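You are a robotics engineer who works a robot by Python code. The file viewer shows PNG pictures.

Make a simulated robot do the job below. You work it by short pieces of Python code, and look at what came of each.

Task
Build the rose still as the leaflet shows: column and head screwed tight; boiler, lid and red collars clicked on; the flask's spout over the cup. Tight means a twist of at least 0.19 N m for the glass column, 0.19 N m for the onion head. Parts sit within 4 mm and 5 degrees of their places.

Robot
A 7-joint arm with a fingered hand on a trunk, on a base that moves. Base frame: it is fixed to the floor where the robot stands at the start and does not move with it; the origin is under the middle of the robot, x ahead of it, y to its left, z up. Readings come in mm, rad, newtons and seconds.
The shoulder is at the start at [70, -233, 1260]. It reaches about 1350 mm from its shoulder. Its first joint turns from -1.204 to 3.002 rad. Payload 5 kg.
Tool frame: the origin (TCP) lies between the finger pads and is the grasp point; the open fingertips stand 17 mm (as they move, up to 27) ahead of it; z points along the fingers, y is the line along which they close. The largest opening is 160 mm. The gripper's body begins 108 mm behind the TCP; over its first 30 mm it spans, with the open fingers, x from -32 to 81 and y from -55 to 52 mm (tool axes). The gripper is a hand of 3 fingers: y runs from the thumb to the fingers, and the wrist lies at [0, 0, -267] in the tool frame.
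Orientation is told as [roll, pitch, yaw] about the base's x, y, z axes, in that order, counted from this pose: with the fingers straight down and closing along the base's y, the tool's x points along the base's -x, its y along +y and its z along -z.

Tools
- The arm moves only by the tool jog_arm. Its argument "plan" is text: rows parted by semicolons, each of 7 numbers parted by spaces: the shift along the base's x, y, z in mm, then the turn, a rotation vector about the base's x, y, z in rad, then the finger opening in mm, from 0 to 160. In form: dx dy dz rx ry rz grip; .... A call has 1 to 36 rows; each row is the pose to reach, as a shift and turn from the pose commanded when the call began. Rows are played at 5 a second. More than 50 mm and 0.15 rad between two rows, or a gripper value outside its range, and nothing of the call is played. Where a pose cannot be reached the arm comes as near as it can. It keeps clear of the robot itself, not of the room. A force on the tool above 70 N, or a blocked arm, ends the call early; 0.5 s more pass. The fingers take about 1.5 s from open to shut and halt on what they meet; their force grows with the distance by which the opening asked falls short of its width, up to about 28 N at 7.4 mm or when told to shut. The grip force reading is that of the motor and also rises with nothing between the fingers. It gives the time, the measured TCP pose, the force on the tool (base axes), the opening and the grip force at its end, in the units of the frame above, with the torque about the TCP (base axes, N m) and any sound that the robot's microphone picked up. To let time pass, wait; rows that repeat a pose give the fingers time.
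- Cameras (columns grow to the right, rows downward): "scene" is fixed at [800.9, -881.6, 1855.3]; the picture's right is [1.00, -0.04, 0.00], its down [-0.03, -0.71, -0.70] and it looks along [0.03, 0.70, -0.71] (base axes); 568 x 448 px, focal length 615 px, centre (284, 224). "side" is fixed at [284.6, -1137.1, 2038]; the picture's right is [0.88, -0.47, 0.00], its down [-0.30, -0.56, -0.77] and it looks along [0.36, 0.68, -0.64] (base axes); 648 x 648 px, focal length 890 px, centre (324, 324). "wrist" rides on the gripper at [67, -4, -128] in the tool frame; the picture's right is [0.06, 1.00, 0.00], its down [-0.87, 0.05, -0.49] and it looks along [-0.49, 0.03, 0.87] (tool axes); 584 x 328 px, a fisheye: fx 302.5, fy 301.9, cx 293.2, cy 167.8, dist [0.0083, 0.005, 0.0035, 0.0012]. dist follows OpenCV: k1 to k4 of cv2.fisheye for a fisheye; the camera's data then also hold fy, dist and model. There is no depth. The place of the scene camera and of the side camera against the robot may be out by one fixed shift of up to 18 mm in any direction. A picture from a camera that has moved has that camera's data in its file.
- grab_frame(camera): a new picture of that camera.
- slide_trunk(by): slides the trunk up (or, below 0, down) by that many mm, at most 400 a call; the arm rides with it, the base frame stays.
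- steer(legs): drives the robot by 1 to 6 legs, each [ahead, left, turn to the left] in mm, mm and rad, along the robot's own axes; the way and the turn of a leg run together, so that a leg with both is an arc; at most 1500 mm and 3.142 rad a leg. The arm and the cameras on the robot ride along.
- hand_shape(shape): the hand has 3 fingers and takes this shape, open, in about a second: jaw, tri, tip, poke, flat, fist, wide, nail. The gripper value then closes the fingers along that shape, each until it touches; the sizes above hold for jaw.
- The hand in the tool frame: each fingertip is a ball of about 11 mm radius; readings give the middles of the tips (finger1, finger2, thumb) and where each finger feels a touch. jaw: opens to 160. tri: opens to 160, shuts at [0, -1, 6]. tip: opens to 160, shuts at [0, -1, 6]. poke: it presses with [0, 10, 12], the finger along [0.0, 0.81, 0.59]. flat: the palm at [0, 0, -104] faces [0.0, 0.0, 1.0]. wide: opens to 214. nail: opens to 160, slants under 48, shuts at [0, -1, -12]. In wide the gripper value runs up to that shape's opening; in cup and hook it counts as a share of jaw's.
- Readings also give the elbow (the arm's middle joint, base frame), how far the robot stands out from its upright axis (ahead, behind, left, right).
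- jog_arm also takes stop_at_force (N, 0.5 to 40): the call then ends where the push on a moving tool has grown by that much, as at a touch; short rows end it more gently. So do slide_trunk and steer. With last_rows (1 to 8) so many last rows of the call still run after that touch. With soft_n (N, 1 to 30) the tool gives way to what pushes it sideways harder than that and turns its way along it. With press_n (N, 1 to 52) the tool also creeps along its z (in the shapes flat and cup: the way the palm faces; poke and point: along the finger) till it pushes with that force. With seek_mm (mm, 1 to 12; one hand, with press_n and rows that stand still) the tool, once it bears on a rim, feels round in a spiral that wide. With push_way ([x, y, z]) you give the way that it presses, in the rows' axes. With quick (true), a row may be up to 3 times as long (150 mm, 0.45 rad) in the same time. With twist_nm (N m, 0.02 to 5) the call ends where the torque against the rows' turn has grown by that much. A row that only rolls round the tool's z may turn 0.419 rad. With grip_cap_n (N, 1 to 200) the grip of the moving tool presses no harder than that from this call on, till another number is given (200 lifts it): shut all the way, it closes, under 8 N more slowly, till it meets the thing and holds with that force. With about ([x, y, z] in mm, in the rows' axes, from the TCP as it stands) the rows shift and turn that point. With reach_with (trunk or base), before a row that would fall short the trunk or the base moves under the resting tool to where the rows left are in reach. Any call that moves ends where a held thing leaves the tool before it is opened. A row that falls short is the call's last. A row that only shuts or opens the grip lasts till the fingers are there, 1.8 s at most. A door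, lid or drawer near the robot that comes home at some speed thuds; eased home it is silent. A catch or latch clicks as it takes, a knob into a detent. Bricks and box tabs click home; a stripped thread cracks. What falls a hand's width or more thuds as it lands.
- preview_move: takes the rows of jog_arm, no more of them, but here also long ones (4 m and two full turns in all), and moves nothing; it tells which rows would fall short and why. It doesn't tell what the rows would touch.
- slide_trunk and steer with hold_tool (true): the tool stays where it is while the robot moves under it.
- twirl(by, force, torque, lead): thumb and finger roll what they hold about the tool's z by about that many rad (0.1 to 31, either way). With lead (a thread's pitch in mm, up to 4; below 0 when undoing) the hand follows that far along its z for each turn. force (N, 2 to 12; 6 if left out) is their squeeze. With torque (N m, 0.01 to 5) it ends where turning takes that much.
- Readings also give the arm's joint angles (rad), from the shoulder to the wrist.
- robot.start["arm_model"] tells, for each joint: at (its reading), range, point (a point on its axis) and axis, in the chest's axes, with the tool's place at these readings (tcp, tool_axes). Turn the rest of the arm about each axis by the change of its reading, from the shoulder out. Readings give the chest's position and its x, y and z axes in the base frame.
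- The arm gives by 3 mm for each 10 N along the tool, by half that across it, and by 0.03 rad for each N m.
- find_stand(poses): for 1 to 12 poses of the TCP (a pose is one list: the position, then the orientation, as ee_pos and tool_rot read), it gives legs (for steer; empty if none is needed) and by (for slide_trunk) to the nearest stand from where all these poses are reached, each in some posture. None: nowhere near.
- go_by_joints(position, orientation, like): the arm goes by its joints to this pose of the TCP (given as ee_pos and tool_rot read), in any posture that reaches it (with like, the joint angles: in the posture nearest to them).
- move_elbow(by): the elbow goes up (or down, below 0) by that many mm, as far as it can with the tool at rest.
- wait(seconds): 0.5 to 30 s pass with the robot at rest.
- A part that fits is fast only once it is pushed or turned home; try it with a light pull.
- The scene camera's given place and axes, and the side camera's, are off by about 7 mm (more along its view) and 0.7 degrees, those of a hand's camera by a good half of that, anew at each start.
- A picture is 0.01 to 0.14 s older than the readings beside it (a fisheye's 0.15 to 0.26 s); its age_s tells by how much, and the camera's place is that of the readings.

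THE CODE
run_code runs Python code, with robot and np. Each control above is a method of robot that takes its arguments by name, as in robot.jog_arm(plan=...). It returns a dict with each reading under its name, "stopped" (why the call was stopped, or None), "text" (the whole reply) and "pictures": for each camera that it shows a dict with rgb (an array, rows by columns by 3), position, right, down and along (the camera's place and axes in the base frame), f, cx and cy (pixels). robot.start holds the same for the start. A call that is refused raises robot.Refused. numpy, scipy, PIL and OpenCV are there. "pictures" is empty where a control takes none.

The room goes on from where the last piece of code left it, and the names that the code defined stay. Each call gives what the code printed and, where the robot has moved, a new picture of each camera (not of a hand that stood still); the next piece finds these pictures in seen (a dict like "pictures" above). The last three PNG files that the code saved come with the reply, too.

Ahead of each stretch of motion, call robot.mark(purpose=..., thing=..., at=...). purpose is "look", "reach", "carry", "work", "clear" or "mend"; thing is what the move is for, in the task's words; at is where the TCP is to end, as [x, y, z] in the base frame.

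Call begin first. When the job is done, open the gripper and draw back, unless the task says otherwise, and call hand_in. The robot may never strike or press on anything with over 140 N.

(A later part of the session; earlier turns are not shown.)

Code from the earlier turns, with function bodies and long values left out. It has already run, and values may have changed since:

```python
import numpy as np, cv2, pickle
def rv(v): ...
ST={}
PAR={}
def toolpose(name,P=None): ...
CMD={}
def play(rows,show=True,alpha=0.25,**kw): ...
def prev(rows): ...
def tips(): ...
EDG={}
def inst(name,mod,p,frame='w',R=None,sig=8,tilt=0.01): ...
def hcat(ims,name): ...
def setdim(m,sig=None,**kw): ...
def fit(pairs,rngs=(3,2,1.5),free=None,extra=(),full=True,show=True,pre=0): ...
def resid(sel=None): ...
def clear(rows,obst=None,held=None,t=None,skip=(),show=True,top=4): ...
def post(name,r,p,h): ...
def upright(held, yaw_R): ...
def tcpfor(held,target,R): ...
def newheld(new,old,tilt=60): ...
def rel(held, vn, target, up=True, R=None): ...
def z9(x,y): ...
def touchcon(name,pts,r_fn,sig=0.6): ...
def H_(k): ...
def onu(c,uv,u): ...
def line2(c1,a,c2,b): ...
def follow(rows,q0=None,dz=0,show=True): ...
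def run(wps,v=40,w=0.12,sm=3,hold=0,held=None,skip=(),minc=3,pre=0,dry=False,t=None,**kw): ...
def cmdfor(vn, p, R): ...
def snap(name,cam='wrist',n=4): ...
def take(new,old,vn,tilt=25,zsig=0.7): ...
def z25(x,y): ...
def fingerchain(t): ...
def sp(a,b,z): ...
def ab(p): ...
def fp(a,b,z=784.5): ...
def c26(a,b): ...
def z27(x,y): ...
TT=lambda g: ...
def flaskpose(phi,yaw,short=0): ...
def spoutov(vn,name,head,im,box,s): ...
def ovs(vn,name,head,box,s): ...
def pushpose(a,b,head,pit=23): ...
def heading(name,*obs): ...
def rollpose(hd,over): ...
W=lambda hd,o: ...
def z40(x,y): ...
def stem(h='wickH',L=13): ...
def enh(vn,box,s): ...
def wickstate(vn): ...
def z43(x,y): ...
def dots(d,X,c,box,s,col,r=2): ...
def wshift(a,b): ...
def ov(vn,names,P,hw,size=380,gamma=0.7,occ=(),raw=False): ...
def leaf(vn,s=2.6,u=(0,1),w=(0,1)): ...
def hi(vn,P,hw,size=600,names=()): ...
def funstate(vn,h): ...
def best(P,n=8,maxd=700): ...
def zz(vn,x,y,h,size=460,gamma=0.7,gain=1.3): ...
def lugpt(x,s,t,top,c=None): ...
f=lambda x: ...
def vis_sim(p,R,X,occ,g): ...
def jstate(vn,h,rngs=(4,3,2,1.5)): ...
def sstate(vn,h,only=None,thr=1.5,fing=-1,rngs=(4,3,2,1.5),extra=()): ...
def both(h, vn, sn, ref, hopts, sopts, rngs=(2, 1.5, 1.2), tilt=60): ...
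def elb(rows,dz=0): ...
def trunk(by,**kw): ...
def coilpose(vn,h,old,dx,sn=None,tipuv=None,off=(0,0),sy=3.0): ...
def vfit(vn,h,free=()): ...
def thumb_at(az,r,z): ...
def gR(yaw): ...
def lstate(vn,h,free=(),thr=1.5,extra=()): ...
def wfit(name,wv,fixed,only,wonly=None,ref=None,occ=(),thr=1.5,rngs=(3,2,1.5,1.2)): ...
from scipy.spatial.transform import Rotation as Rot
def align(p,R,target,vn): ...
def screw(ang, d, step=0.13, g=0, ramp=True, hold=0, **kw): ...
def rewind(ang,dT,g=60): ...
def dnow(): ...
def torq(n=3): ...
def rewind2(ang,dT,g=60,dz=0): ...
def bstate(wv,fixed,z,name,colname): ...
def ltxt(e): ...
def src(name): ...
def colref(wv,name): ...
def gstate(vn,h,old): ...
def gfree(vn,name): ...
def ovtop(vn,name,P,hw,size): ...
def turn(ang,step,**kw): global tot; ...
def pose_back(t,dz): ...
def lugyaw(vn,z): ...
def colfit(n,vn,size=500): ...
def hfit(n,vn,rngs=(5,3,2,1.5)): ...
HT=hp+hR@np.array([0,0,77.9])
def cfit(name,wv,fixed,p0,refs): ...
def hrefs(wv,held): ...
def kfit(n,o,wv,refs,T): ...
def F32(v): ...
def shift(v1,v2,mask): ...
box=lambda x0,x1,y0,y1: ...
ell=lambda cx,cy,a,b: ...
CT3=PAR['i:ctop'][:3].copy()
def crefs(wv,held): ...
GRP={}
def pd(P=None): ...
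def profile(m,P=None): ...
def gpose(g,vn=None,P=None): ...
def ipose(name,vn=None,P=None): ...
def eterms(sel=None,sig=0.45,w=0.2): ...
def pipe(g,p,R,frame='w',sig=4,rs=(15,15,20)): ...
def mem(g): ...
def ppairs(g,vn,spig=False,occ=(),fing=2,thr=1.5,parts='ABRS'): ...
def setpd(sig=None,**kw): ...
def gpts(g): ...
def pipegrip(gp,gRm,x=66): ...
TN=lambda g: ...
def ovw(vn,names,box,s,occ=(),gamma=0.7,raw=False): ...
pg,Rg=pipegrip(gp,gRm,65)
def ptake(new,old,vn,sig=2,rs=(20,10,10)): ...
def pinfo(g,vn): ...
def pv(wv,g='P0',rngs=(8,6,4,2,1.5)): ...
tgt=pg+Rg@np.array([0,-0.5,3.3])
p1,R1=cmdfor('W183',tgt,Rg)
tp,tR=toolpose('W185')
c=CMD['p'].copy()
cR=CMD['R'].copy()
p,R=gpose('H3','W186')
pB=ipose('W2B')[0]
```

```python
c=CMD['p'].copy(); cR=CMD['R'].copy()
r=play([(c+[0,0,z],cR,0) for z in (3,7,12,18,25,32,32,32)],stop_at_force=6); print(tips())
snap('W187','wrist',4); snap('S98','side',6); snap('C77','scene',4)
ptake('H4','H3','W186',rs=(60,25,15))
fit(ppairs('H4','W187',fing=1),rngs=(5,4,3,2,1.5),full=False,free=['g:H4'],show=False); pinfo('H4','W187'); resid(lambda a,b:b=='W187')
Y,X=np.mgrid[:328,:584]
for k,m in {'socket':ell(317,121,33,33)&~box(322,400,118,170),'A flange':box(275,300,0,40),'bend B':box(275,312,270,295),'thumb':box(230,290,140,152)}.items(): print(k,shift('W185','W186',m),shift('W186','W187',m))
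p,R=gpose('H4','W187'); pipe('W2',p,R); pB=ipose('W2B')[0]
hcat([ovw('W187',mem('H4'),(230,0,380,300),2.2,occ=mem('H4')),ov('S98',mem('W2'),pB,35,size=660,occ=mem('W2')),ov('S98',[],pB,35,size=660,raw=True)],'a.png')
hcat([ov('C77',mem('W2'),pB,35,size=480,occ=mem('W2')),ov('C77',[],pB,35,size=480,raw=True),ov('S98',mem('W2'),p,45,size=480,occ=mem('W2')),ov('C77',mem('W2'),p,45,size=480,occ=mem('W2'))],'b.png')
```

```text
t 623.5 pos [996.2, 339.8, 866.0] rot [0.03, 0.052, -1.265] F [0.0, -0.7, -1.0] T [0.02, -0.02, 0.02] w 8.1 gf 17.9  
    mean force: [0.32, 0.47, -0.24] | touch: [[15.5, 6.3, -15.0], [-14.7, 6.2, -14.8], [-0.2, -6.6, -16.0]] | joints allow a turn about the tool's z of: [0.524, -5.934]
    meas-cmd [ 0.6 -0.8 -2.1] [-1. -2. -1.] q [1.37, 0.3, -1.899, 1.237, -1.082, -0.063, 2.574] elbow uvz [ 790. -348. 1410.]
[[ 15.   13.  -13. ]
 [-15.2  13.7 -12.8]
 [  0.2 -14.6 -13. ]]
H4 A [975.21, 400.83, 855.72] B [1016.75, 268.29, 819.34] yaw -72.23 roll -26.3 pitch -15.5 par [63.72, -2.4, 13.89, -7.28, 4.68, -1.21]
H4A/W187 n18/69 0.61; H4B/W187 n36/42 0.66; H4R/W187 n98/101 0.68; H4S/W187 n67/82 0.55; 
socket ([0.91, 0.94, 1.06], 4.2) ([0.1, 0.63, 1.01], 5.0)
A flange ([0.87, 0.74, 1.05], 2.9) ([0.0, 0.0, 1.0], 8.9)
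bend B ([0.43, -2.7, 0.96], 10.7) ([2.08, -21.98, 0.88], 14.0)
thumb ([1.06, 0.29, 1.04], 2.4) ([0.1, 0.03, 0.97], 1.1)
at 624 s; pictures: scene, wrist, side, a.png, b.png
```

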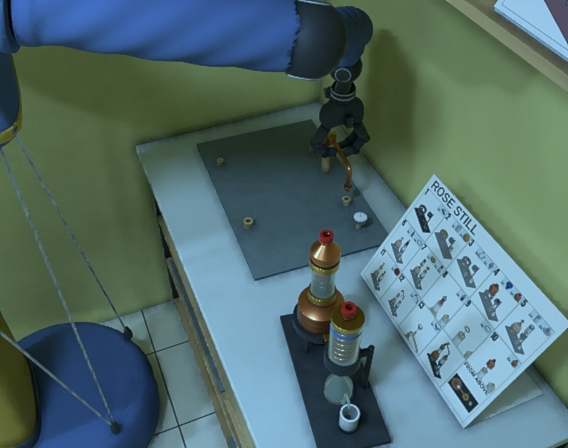

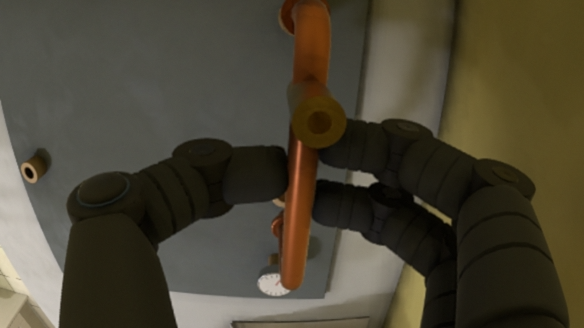

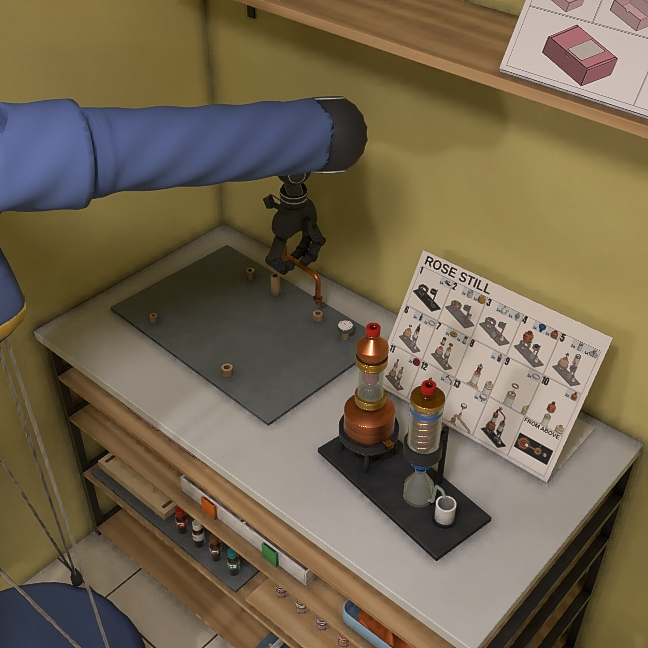

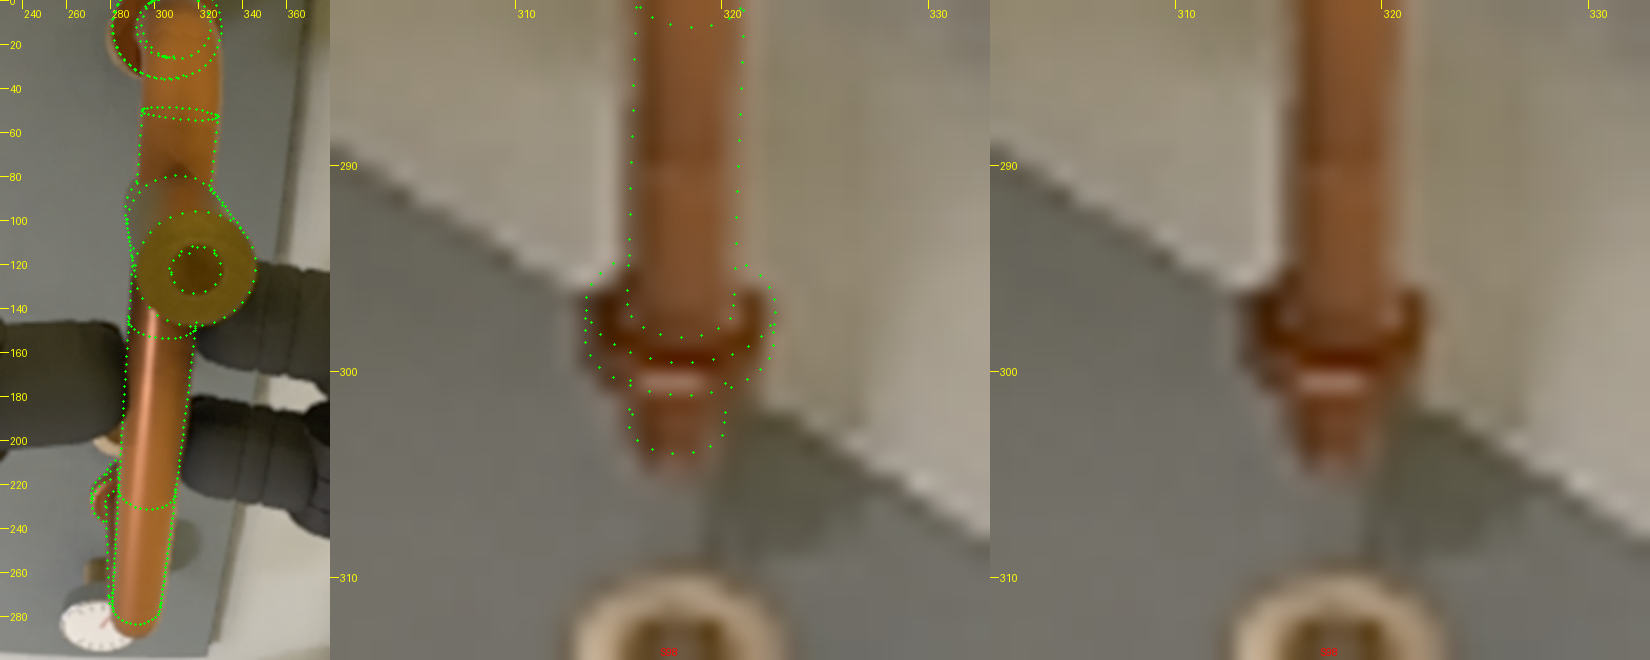

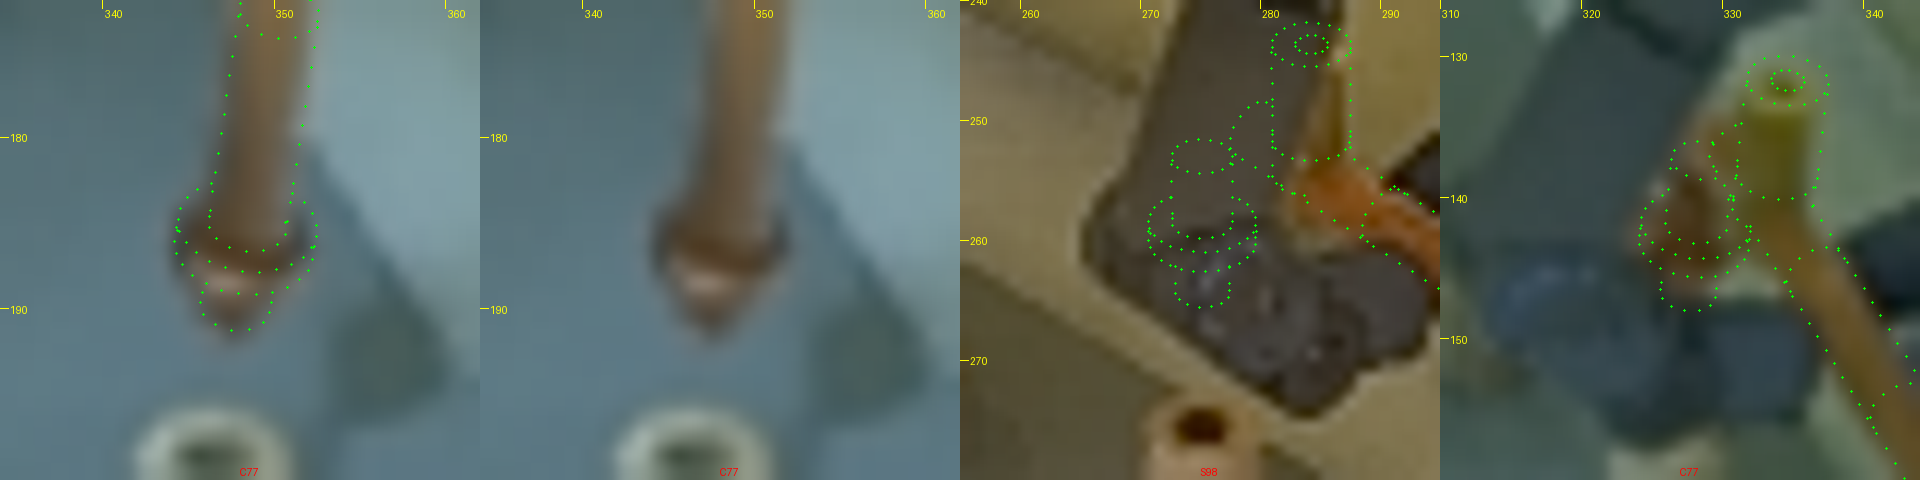

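```python
setpd(lg=14,sig=0.1)
# the two collars, fitted afresh
inst('colA','collar3',HT+[0,0,-9.4],sig=1.5,tilt=3); inst('colB','collar3',CT3+[0,-0.4,-9.4],sig=2,tilt=5)
setdim('collar3',sig=0.05,r=12.4,h=11.6,ri=6.7,rb=9.55)
kw=dict(thr=1.5,only=[2,3,-1],fing=1)
prs=[('colA',v,kw) for v in ('W170','W175','S89','S94','S98','C73','C75','C77')]+[('colB',v,kw) for v in ('W179','S94','S98','C75','C77')]
prs+=[('lid','W179',dict(thr=1.5,only=[3,4],occ=['coil','colB'],fing=1)),('boiler','W179',dict(thr=1.5,only=[2],occ=['head','column'],fing=1)),('head','W179',dict(thr=1.5,only=[1,2,4,5],fing=1))]
fit(prs,rngs=(3,2,1.5,1.2),full=False,free=['i:colA','i:colB','v:W179'],show=False); resid(lambda a,b:a in('colA','colB'))
TA=PAR['i:colA'][:3]+[0,0,11.6]; TB=PAR['i:colB'][:3]+[0,0,11.6]; print(TA.round(2).tolist(),TB.round(2).tolist(),'L',np.linalg.norm((TB-TA)[:2]).round(2),'dz',(TA-TB)[2].round(2))
hcat([ov('W170',['colA'],TA,25,size=380),ov('S98',['colA'],TA,25,size=380),ov('W179',['colB'],TB,25,size=380),ov('S98',['colB'],TB,25,size=380),ov('C77',['colB'],TB,25,size=380)],'a.png')
def ptarget(dz,TA=None,TB=None):
    TA=globals()['TA'] if TA is None else TA; TB=globals()['TB'] if TB is None else TB
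    d=TB-TA; return TA+[0,0,dz],rv([0,0,np.arctan2(d[1],d[0])])
def ptool(g,p,R):
    a=PAR['g:'+g]; Rh=GRP[g]['R']@rv(a[3:]/1000); tR=R@Rh.T; return p-tR@a[:3],tR
pt,Rt=ptool('H4',*ptarget(26)); print(pt,Rt.round(3).tolist())
Rt=Rt@rv([0.0,0,0])
c=CMD['p'].copy()
wps=[(c+[-18,-15,28],None,0),([905,170,985],Rt,0),([838,-60,1108],Rt,0),(pt+[-55,5,10],Rt,0),(pt+[-10,0,4],Rt,0,28),(pt,Rt,0,15)]
rows=run(wps,hold=3,held='H4',dry=True); b=clear(rows,held='H4',top=8); print(prev(rows))
```

```text
colA/W170 n95/119 0.33; colA/W175 n76/82 0.30; colA/S89 n25/32 0.32; colA/S94 n25/32 0.32; colA/S98 n25/32 0.32; colA/C73 n25/31 0.35; colA/C75 n24/31 0.34; colA/C77 n25/31 0.34; colB/W179 n102/121 0.40; colB/S94 n26/32 0.27; colB/S98 n26/32 0.27; colB/C75 n27/32 0.31; colB/C77 n28/32 0.33; 
[910.02, -140.44, 1075.36] [936.89, -277.02, 1040.88] L 139.2 dz 34.48
[ 923.8 -203.2 1112.9] [[-0.19, 0.981, 0.048], [0.981, 0.188, 0.048], [0.038, 0.056, -0.998]]
clear: [('colA*', (12.1, 'held', 23)), ('colB*', (12.3, 'held', 20)), ('coil*', (14.8, 'held', 20)), ('head*', (15.5, 'held', 23))]
joint margin (0.13, 7, 9) err 0.0 q [ 1.9  1.3 -2.1  2.  -1.3 -0.   2.4] shelf (76, 8)
24 rows
clear: [('colA*', (12.1, 'held', 23)), ('colB*', (12.3, 'held', 20)), ('coil*', (14.8, 'held', 20)), ('head*', (15.5, 'held', 23)), ('phB*', (29.0, 'held', 0)), ('phA*', (30.4, 'held', 0)), ('colA', (40.4, 'f2b', 15)), ('lid*', (41.0, 'held', 23))]
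every row is in reach
fingertips at the last pose, as now bent (base frame): [[932.0, -188.0, 1127.0], [939.0, -217.0, 1126.0], [908.0, -208.0, 1126.0]]
at 624 s; pictures: scene, wrist, side, a.png
```

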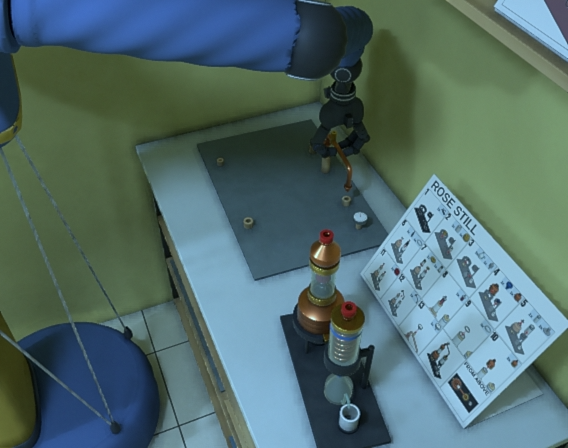

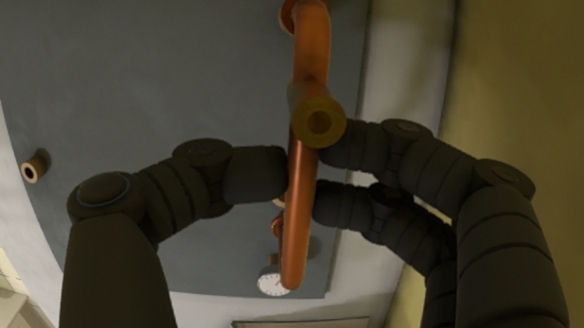

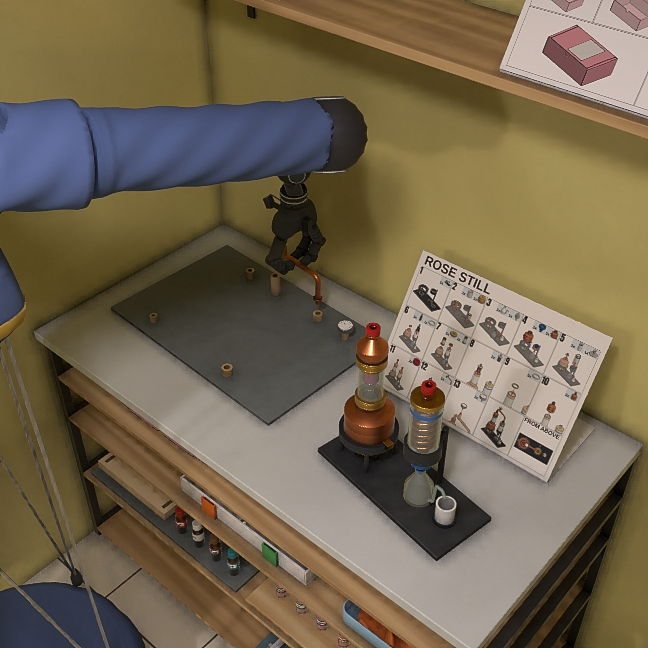

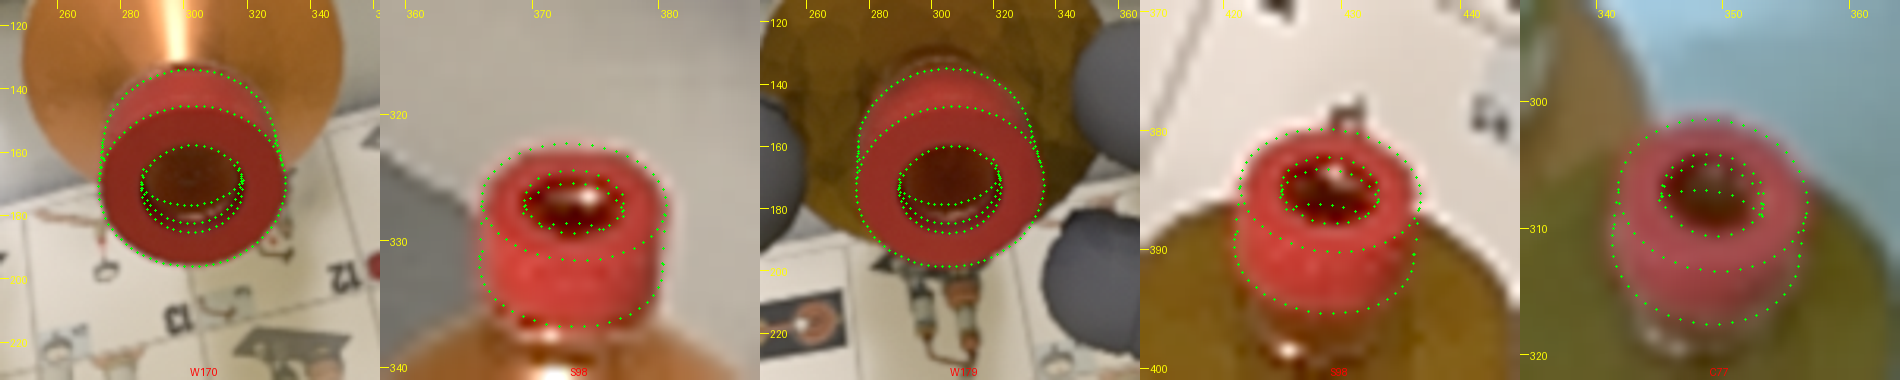

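```python
Rt2=Rt@rv([0.012,0,0]); cR=CMD['R'].copy()
wps=[(c+[-18,-15,28],None,0),([905,170,985],cR,0),([838,-60,1108],Rt2,0),(pt+[-55,5,10],Rt2,0),(pt+[-10,0,4],Rt2,0,28),(pt,Rt2,0,15)]
r=run(wps,hold=3,held='H4',grip_cap_n=7); print(tips())
snap('W188','wrist',4); snap('S99','side',6); snap('C78','scene',4)
ptake('H5','H4','W187',rs=(60,25,15))
fit(ppairs('H5','W188',fing=1),rngs=(5,4,3,2,1.5),full=False,free=['g:H5'],show=False); pinfo('H5','W188'); resid(lambda a,b:b=='W188')
p,R=gpose('H5','W188'); pipe('W3',p,R); pB=ipose('W3B')[0]; oc=mem('W3')+['colA','colB']
hcat([ovw('W188',mem('H5')+['colA','colB'],(230,0,380,300),2.6,occ=mem('H5')),ov('S99',mem('W3')+['colA','colB'],(p+pB)/2,100,size=780,occ=oc),ov('C78',mem('W3')+['colA','colB'],(p+pB)/2,100,size=780,occ=oc)],'a.png')
```

```text
clear: [('colA*', (12.1, 'held', 20)), ('colB*', (12.3, 'held', 20)), ('coil*', (14.9, 'held', 23)), ('head*', (15.5, 'held', 23))]
joint margin (0.15, 5, 17) err 0.0 q [ 1.9  1.3 -2.1  2.  -1.3 -0.   2.4] shelf (72, 8)
t 628.4 pos [922.2, -205.3, 1112.8] rot [0.048, 0.036, -1.382] F [-0.5, 0.0, -0.6] T [0.02, 0.01, 0.0] w 7.5 gf 7.6  
    mean force: [-0.05, -0.07, -1.27] | touch: [[15.3, 4.8, -13.9], [-15.2, 4.8, -14.0], [0.2, -6.6, -13.9]] | joints allow a turn about the tool's z of: [0.524, -5.411]
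    meas-cmd [-1.6 -2.1 -0.1] [-1. -4. -2.] q [1.677, 1.339, -1.827, 2.016, -1.367, -0.063, 2.403] elbow uvz [ 424. -753. 1542.]
[[ 15.   13.8 -12.3]
 [-14.2  13.7 -12. ]
 [ -0.3 -15.9 -12.2]]
H5 A [910.8, -141.85, 1100.17] B [937.05, -278.85, 1066.17] yaw -79.72 roll 40.8 pitch 1.4 par [63.6, -0.44, 14.67, 49.67, 0.63, -14.77]
H5A/W188 n32/79 0.58; H5B/W188 n30/37 0.33; H5R/W188 n95/101 0.70; H5S/W188 n64/80 0.59;
at 628 s; pictures: scene, wrist, side, a.png
```

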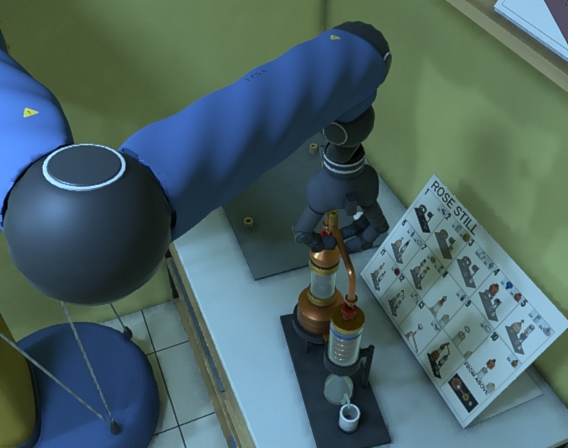

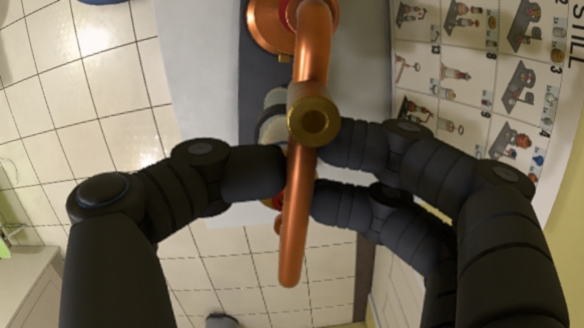

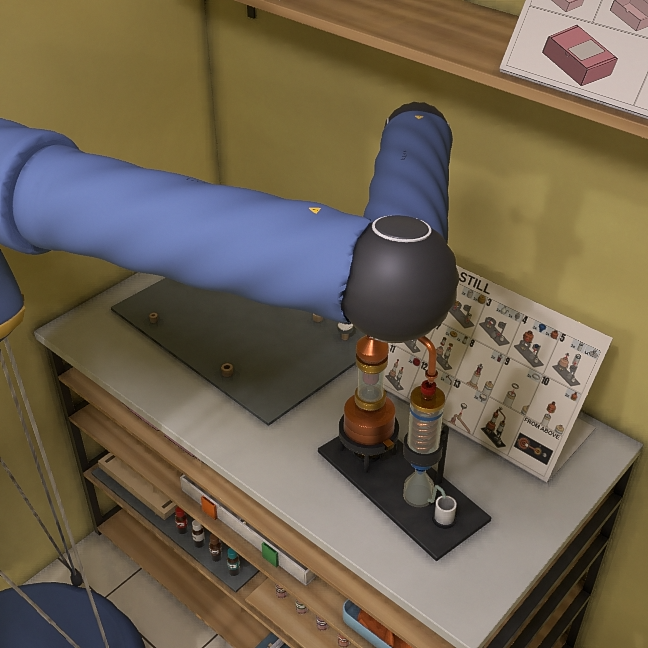

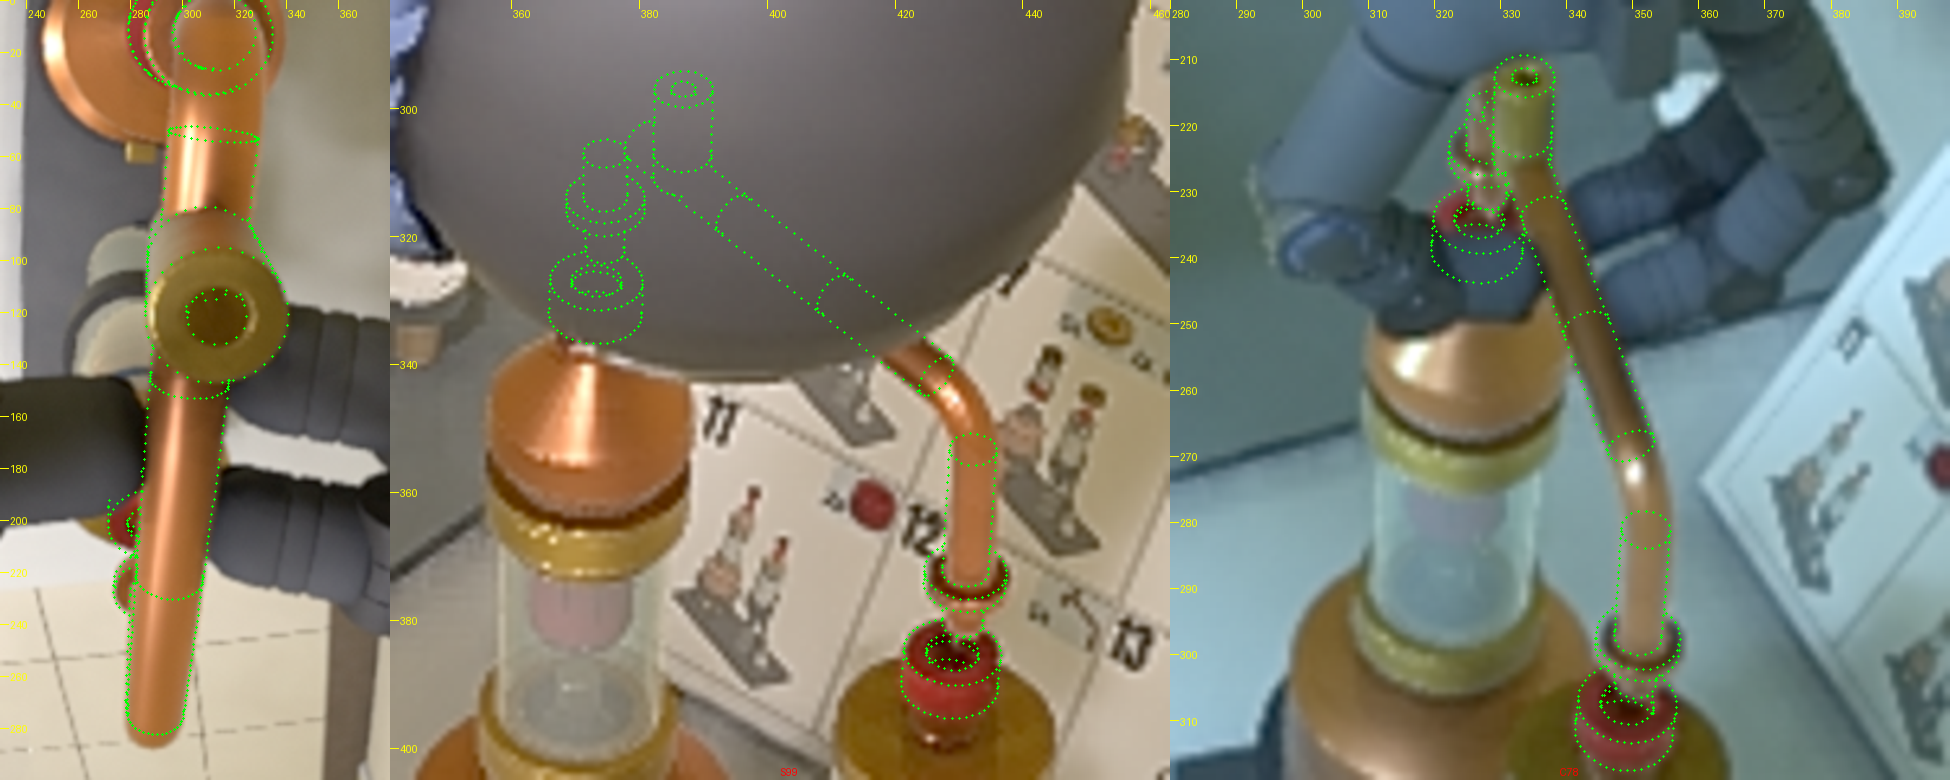

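```python
def pworld(g,wv,sv,cv,p,R,spig=True):
    pipe(g,p,R,sig=3,rs=(30,15,15)); oc=['colA','colB']
    prs=ppairs(g,wv,fing=1,occ=oc)+ppairs(g,sv,parts='B',occ=oc)+ppairs(g,cv,parts='ABS',occ=oc)
    prs+=[('colA',wv,dict(thr=1.5,only=[2],occ=mem(g),fing=1)),('colB',wv,dict(thr=1.5,only=[1,2],occ=mem(g),fing=1)),('head',wv,dict(thr=1.5,only=[4,5],occ=mem(g)+['colA'],fing=1)),('boiler',wv,dict(thr=1.5,only=[2],occ=mem(g)+['head'],fing=1))]
    fit(prs,rngs=(3,2,1.5,1.2),full=False,free=['g:'+g,'v:'+wv],show=False); pinfo(g,wv); print('v',PAR['v:'+wv].round(2).tolist()); resid(lambda a,b:a[:len(g)]==g or (b==wv and a[0]!='H'))
    p,R=gpose(g); d=pd(); tA=p+R@[0,0,-14]; tB=p+R@[d['L'],0,-d['dB']-14]
    u=(TB-TA)*[1,1,0]; u/=np.linalg.norm(u); M=np.array([u,np.cross([0,0,1],u),[0,0,1]])
    print('tip A (along,across,up)',(M@(tA-TA)).round(2).tolist(),'tip B',(M@(tB-TB)).round(2).tolist()); return p,R
p,R=pworld('W3','W188','S99','C78',p,R); pB=ipose('W3B')[0]; oc=mem('W3')+['colA','colB']
hcat([ovw('W188',mem('W3')+['colA','colB','head'],(240,0,350,70),7,occ=oc),ov('S99',mem('W3')+['colB'],pB-[0,0,10],35,size=490,occ=oc),ov('C78',mem('W3')+['colA'],p-[0,0,0],45,size=490,occ=oc)],'a.png')
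```

```text
W3 A [911.6, -142.1, 1099.32] B [937.96, -279.08, 1065.31] yaw -79.68 roll 40.8 pitch 1.4 par [911.6, -142.1, 1099.32, 0.07, 0.08, 0.77]
v [0.75, -0.11, -0.44, 0.73, -0.81, -0.12]
W3A/W188 n28/79 0.42; W3B/W188 n32/38 0.24; W3R/W188 n75/101 0.54; W3S/W188 n55/80 0.45; W3B/S99 n30/38 0.35; W3A/C78 n14/15 0.57; W3B/C78 n26/38 0.37; W3S/C78 n27/30 0.44; colA/W188 n14/15 0.45; colB/W188 n3/11 0.51; head/W188 n33/68 0.43; boiler/W188 n27/29 0.23; 
tip A (along,across,up) [1.96, 1.79, 9.97] tip B [2.26, 1.22, 10.44]
at 628 s; pictures: a.png
```

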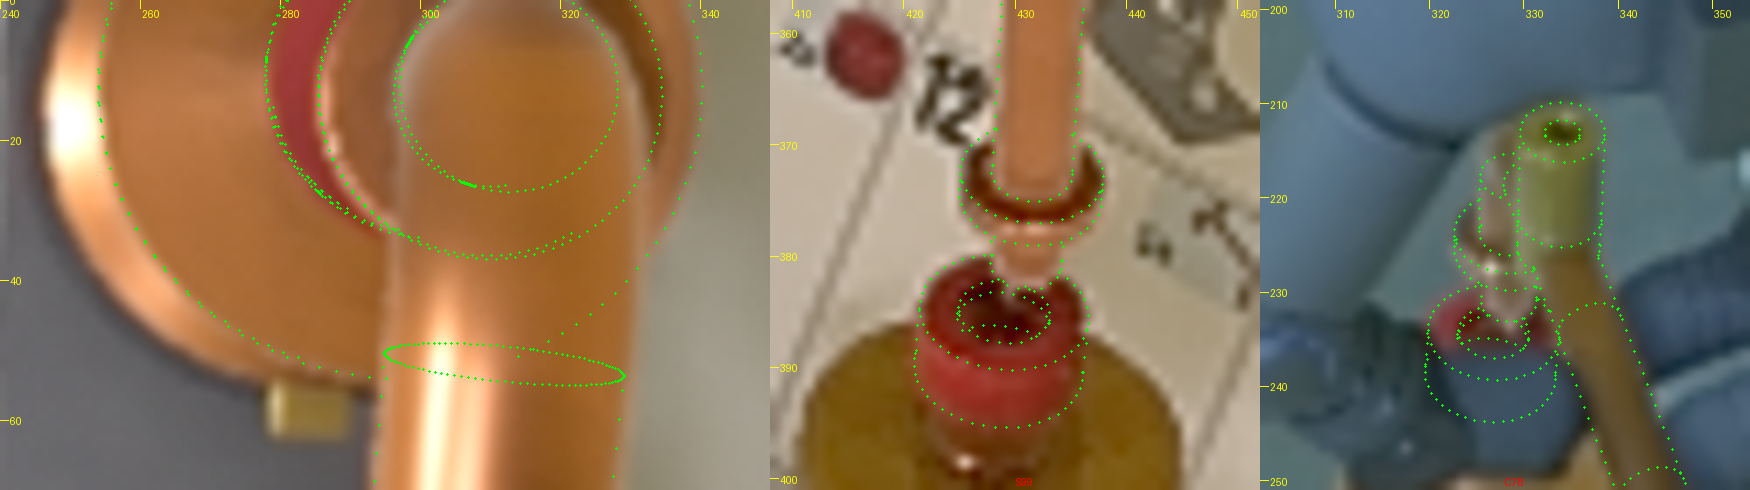

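```python
def palign(p,R,dz,wv):
    p2,R2=ptarget(dz); D=R2@R.T; tp,tR=toolpose(wv); return cmdfor(wv,p2+D@(tp-p),D@tR)
p1,R1=palign(p,R,14,'W188'); print(p1-CMD['p'],Rot.from_matrix(R1@CMD['R'].T).as_rotvec()*1000)
c=CMD['p'].copy(); cR=CMD['R'].copy(); Rm=Rot.from_matrix([cR,R1]).mean(weights=[0.35,0.65]).as_matrix()
rows=[(c+(p1+[0,0,6]-c)*0.7,Rm,0),(p1+[0,0,4],R1,0),(p1+[0,0,1.5],R1,0),(p1,R1,0),(p1,R1,0),(p1,R1,0)]
r=play(rows); print(tips())
snap('W189','wrist',4); snap('S100','side',6); snap('C79','scene',4)
ptake('H6','W3','W188',rs=(30,15,15))
fit(ppairs('H6','W189',fing=1),rngs=(4,3,2,1.5),full=False,free=['g:H6'],show=False); p,R=gpose('H6','W189')
p,R=pworld('W4','W189','S100','C79',p,R); pB=ipose('W4B')[0]; oc=mem('W4')+['colA','colB']
hcat([ovw('W189',mem('W4')+['colA','colB','head'],(240,0,350,70),7,occ=oc),ov('S100',mem('W4')+['colB'],pB-[0,0,10],35,size=490,occ=oc),ov('C79',mem('W4')+['colA'],p-[0,0,0],45,size=490,occ=oc)],'a.png')
hcat([ovw('W189',[],(240,0,350,70),7),ov('S100',[],pB-[0,0,10],35,size=490,raw=True),ov('C79',[],p-[0,0,0],45,size=490,raw=True)],'b.png')
```

```text
[ -0.2   1.9 -10.1] [-6.2 40.4 14.1]
t 629.7 pos [922.5, -202.6, 1103.2] rot [0.008, 0.041, -1.37] F [0.5, -0.1, -1.6] T [-0.03, 0.01, 0.04] w 7.5 gf 7.0  
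    mean force: [0.05, 0.19, -0.62] | touch: [[14.9, 5.1, -14.1], [-14.9, 5.2, -14.0], [-1.1, -7.3, -14.0]] | joints allow a turn about the tool's z of: [0.524, -5.411]
    meas-cmd [-1.1 -1.4  0.3] [ 2. -4. -3.] q [1.66, 1.316, -1.831, 1.984, -1.368, -0.033, 2.384] elbow uvz [ 435. -751. 1540.]
[[ 15.   13.8 -12.3]
 [-14.2  13.7 -12. ]
 [ -0.3 -15.9 -12.2]]
W4 A [910.1, -139.13, 1090.59] B [936.67, -275.77, 1055.36] yaw -79.06 roll 4.7 pitch -7.1 par [910.1, -139.13, 1090.59, 1.12, 0.06, 0.42]
v [0.26, -0.46, -0.2, 0.64, -0.97, -0.31]
W4A/W189 n28/78 0.53; W4B/W189 n26/37 0.30; W4R/W189 n74/101 0.51; W4S/W189 n63/80 0.44; W4B/S100 n25/38 0.41; W4A/C79 n11/16 0.38; W4B/C79 n25/36 0.37; W4S/C79 n22/30 0.57; colA/W189 n21/32 0.41; colB/W189 n12/21 0.51; head/W189 n44/45 0.44; boiler/W189 n27/27 0.23; 
tip A (along,across,up) [-1.37, 0.39, 1.22] tip B [-1.37, 0.09, 0.48]
at 630 s; pictures: scene, wrist, side, a.png, b.png
```

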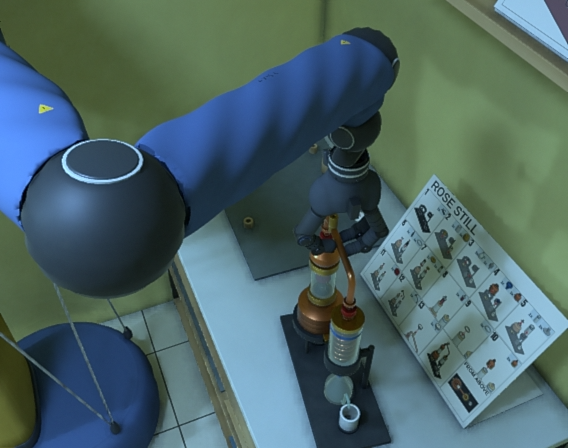

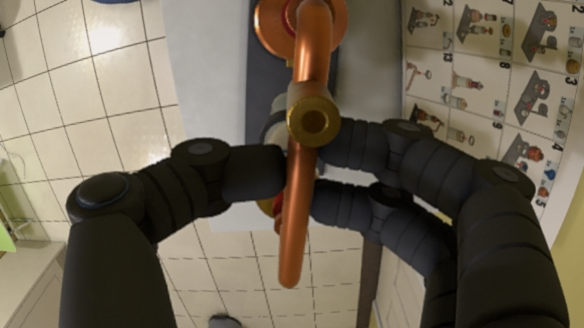

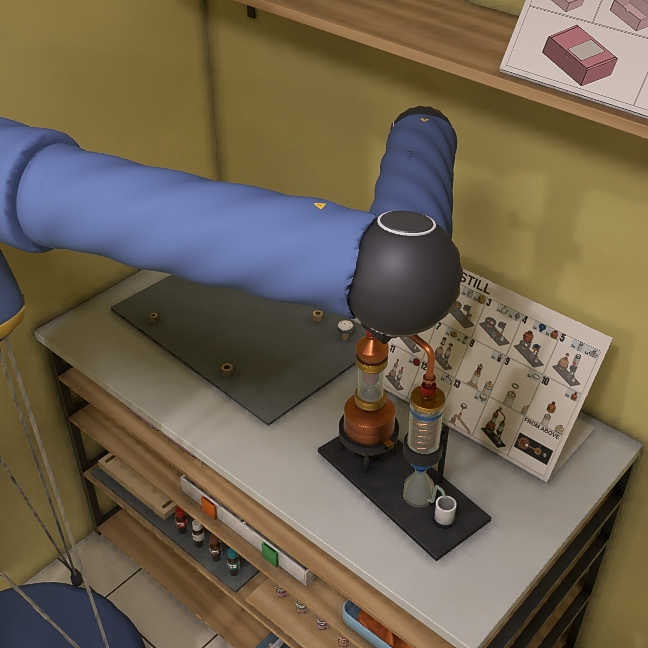

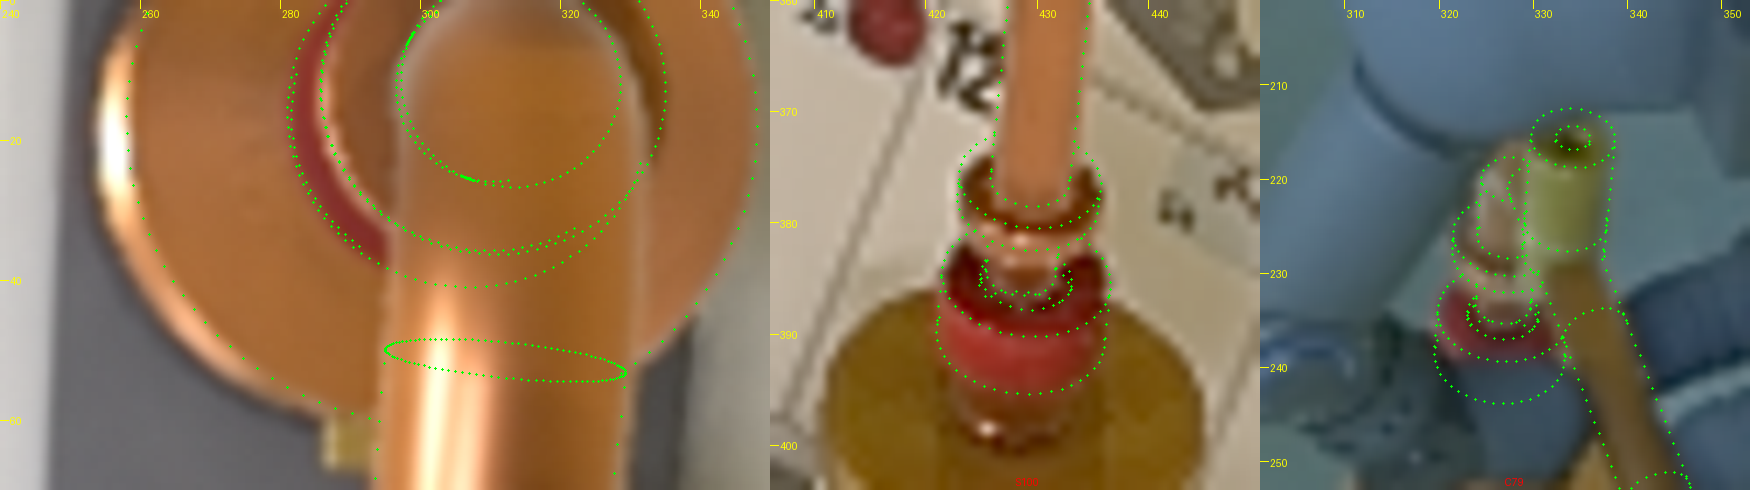

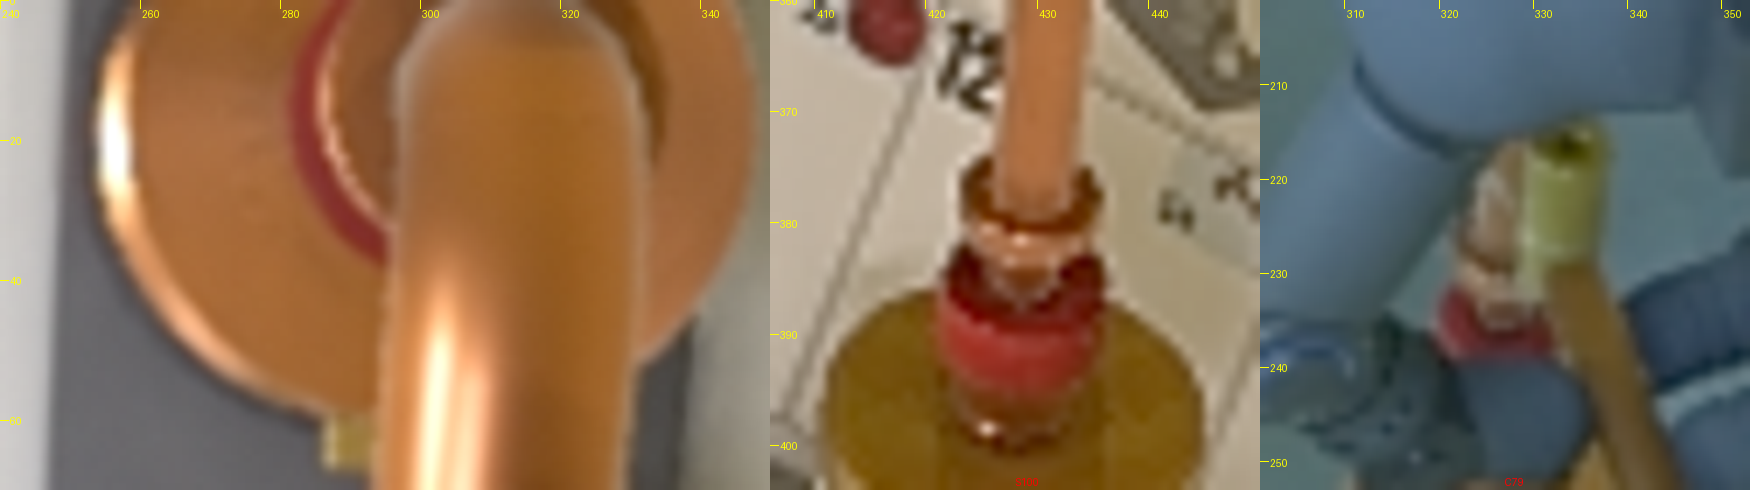

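```python
p1,R1=palign(p,R,14,'W189'); print(p1-CMD['p'],Rot.from_matrix(R1@CMD['R'].T).as_rotvec()*1000)
z0=ST['ee_pos'][2]
rows=[(p1+[0,0,-z],R1,0) for z in (0,1.5,3,4.5,6.5,8.5,10.5,12,13.3,14.5,15.5)]
r=play(rows,stop_at_force=2.2); print(tips(),'went',z0-r['ee_pos'][2])
snap('W190','wrist',4); snap('S101','side',6); snap('C80','scene',4)
ptake('H7','W4','W189',rs=(30,15,15))
fit(ppairs('H7','W190',fing=1),rngs=(4,3,2,1.5),full=False,free=['g:H7'],show=False); p,R=gpose('H7','W190')
p,R=pworld('W5','W190','S101','C80',p,R); pB=ipose('W5B')[0]; oc=mem('W5')+['colA','colB']
hcat([ovw('W190',mem('W5')+['colA','colB','head'],(240,0,350,70),7,occ=oc),ov('S101',[],pB-[0,0,0],35,size=490,raw=True),ov('C80',[],p-[0,0,0],45,size=490,raw=True)],'a.png')
```

```text
[ 0.2 -1.2 -0.8] [-7.9  3.2  3.4]
t 632.4 pos [924.0, -203.2, 1089.9] rot [0.003, 0.034, -1.36] F [-0.6, 0.2, 0.3] T [0.03, 0.02, 0.02] w 7.8 gf 6.9 STOP: stopped in row 11: the force on the tool changed by as much as was asked; the commanded pose now lies on the row's line, as far along as the tool got
    touch: [[14.8, 4.9, -14.4], [-15.0, 5.4, -14.6], [0.4, -6.9, -15.5]] | joints allow a turn about the tool's z of: [0.524, -5.236] | stopped in row 11: the force on the tool changed by as much as was asked; the commanded pose now lies on the row's line, as far along as the tool got
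    meas-cmd [ 0.2 -0.8  3.3] [ 2. -4.  4.] q [1.655, 1.306, -1.862, 1.972, -1.344, -0.047, 2.372] elbow uvz [ 437. -746. 1545.]
[[ 15.   13.8 -12.3]
 [-15.1  12.9 -11.3]
 [ -0.3 -15.9 -12.2]] went 13.299999999999955
W5 A [910.61, -139.15, 1078.36] B [937.67, -275.78, 1043.5] yaw -78.81 roll 0.6 pitch -4.5 par [910.61, -139.15, 1078.36, 3.53, 0.09, 0.54]
v [-0.03, 0.31, 0.0, 1.79, -2.42, -0.26]
W5A/W190 n28/78 0.38; W5B/W190 n26/37 0.52; W5R/W190 n77/105 0.55; W5S/W190 n68/82 0.45; W5B/S101 n31/38 0.56; W5A/C80 n7/16 0.40; W5B/C80 n21/36 0.47; W5S/C80 n23/30 0.48; colA/W190 n29/41 0.50; colB/W190 n22/31 0.49; head/W190 n41/47 0.31; boiler/W190 n26/27 0.49; 
tip A (along,across,up) [-1.21, 0.83, -11.0] tip B [-1.12, 1.01, -11.38]
at 632 s; pictures: scene, wrist, side, a.png
```

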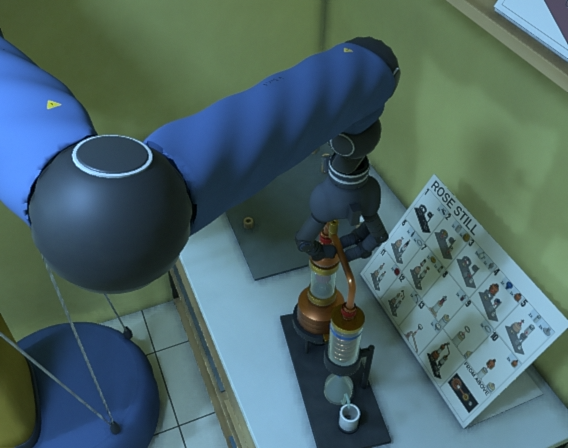

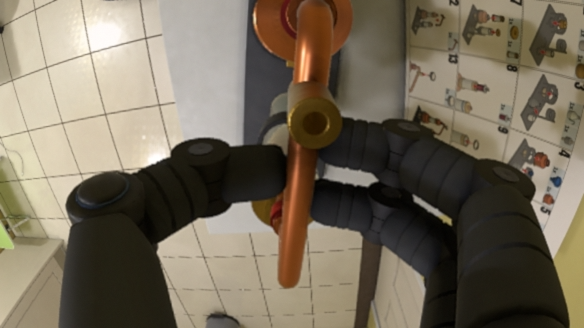

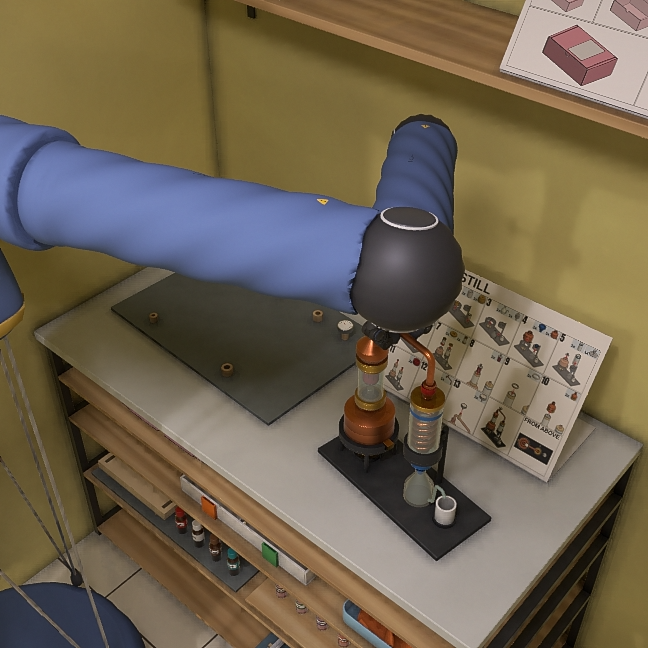

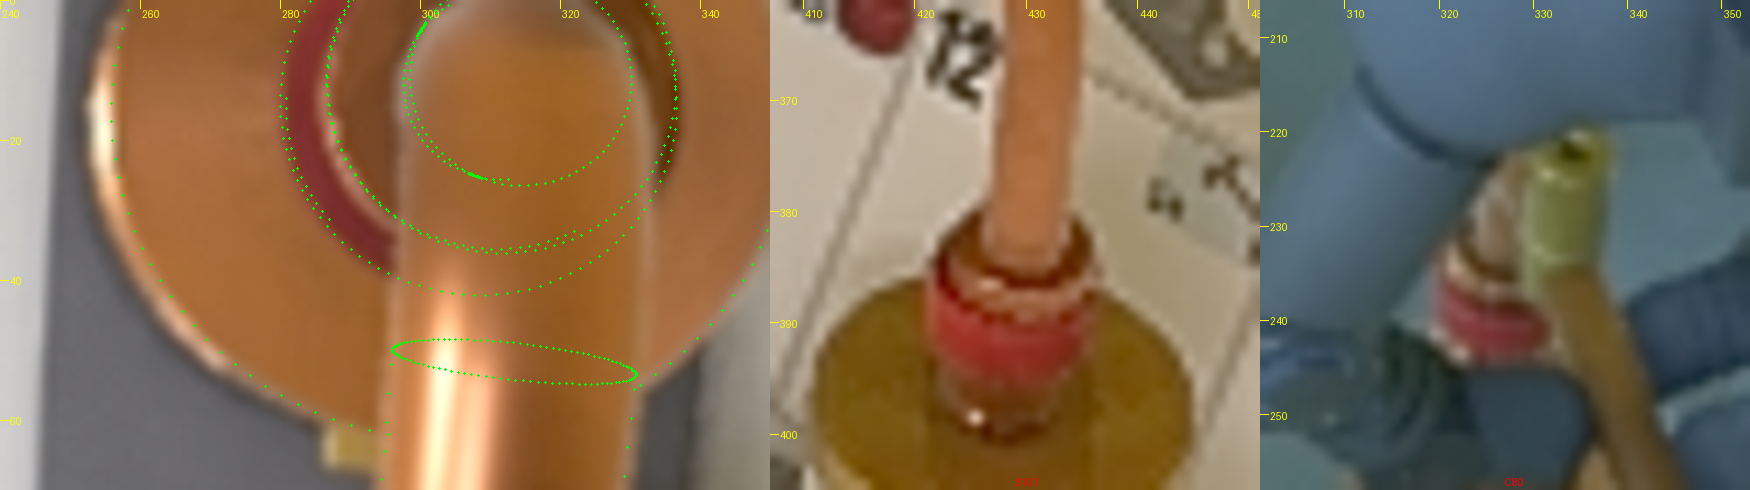

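```python
ps,Rs=ptarget(0); pipe('SE',ps,Rs); pBs=ipose('SEB')[0]; ocs=mem('SE')+['colA','colB']
hcat([ov('S101',mem('W5')+['colB'],pBs,20,size=480,occ=oc),ov('S101',mem('SE')+['colB'],pBs,20,size=480,occ=ocs),ov('C80',mem('W5')+['colB'],pBs,20,size=480,occ=oc),ov('C80',mem('SE')+['colB'],pBs,20,size=480,occ=ocs)],'a.png')
hcat([ov('S101',[],pBs,20,size=480,raw=True),ov('S98',[],pBs,20,size=480,raw=True),ov('C80',[],pBs,20,size=480,raw=True),ov('S100',[],pBs,20,size=480,raw=True)],'b.png')
Y,X=np.mgrid[:648,:648]
print('boiler/head moved?',shift('S100','S101',box(354,392,345,372)),shift('S98','S101',box(354,392,345,372)))
Y,X=np.mgrid[:328,:584]
print('socket in hand',shift('W189','W190',ell(314,121,33,33)&~box(322,400,118,170)))
```

```text
boiler/head moved? ([-0.02, 0.24, 1.02], 11.3) ([-0.29, 0.26, 1.2], 21.2)
socket in hand ([0.91, 0.91, 1.04], 5.3)
at 632 s; pictures: a.png, b.png
```

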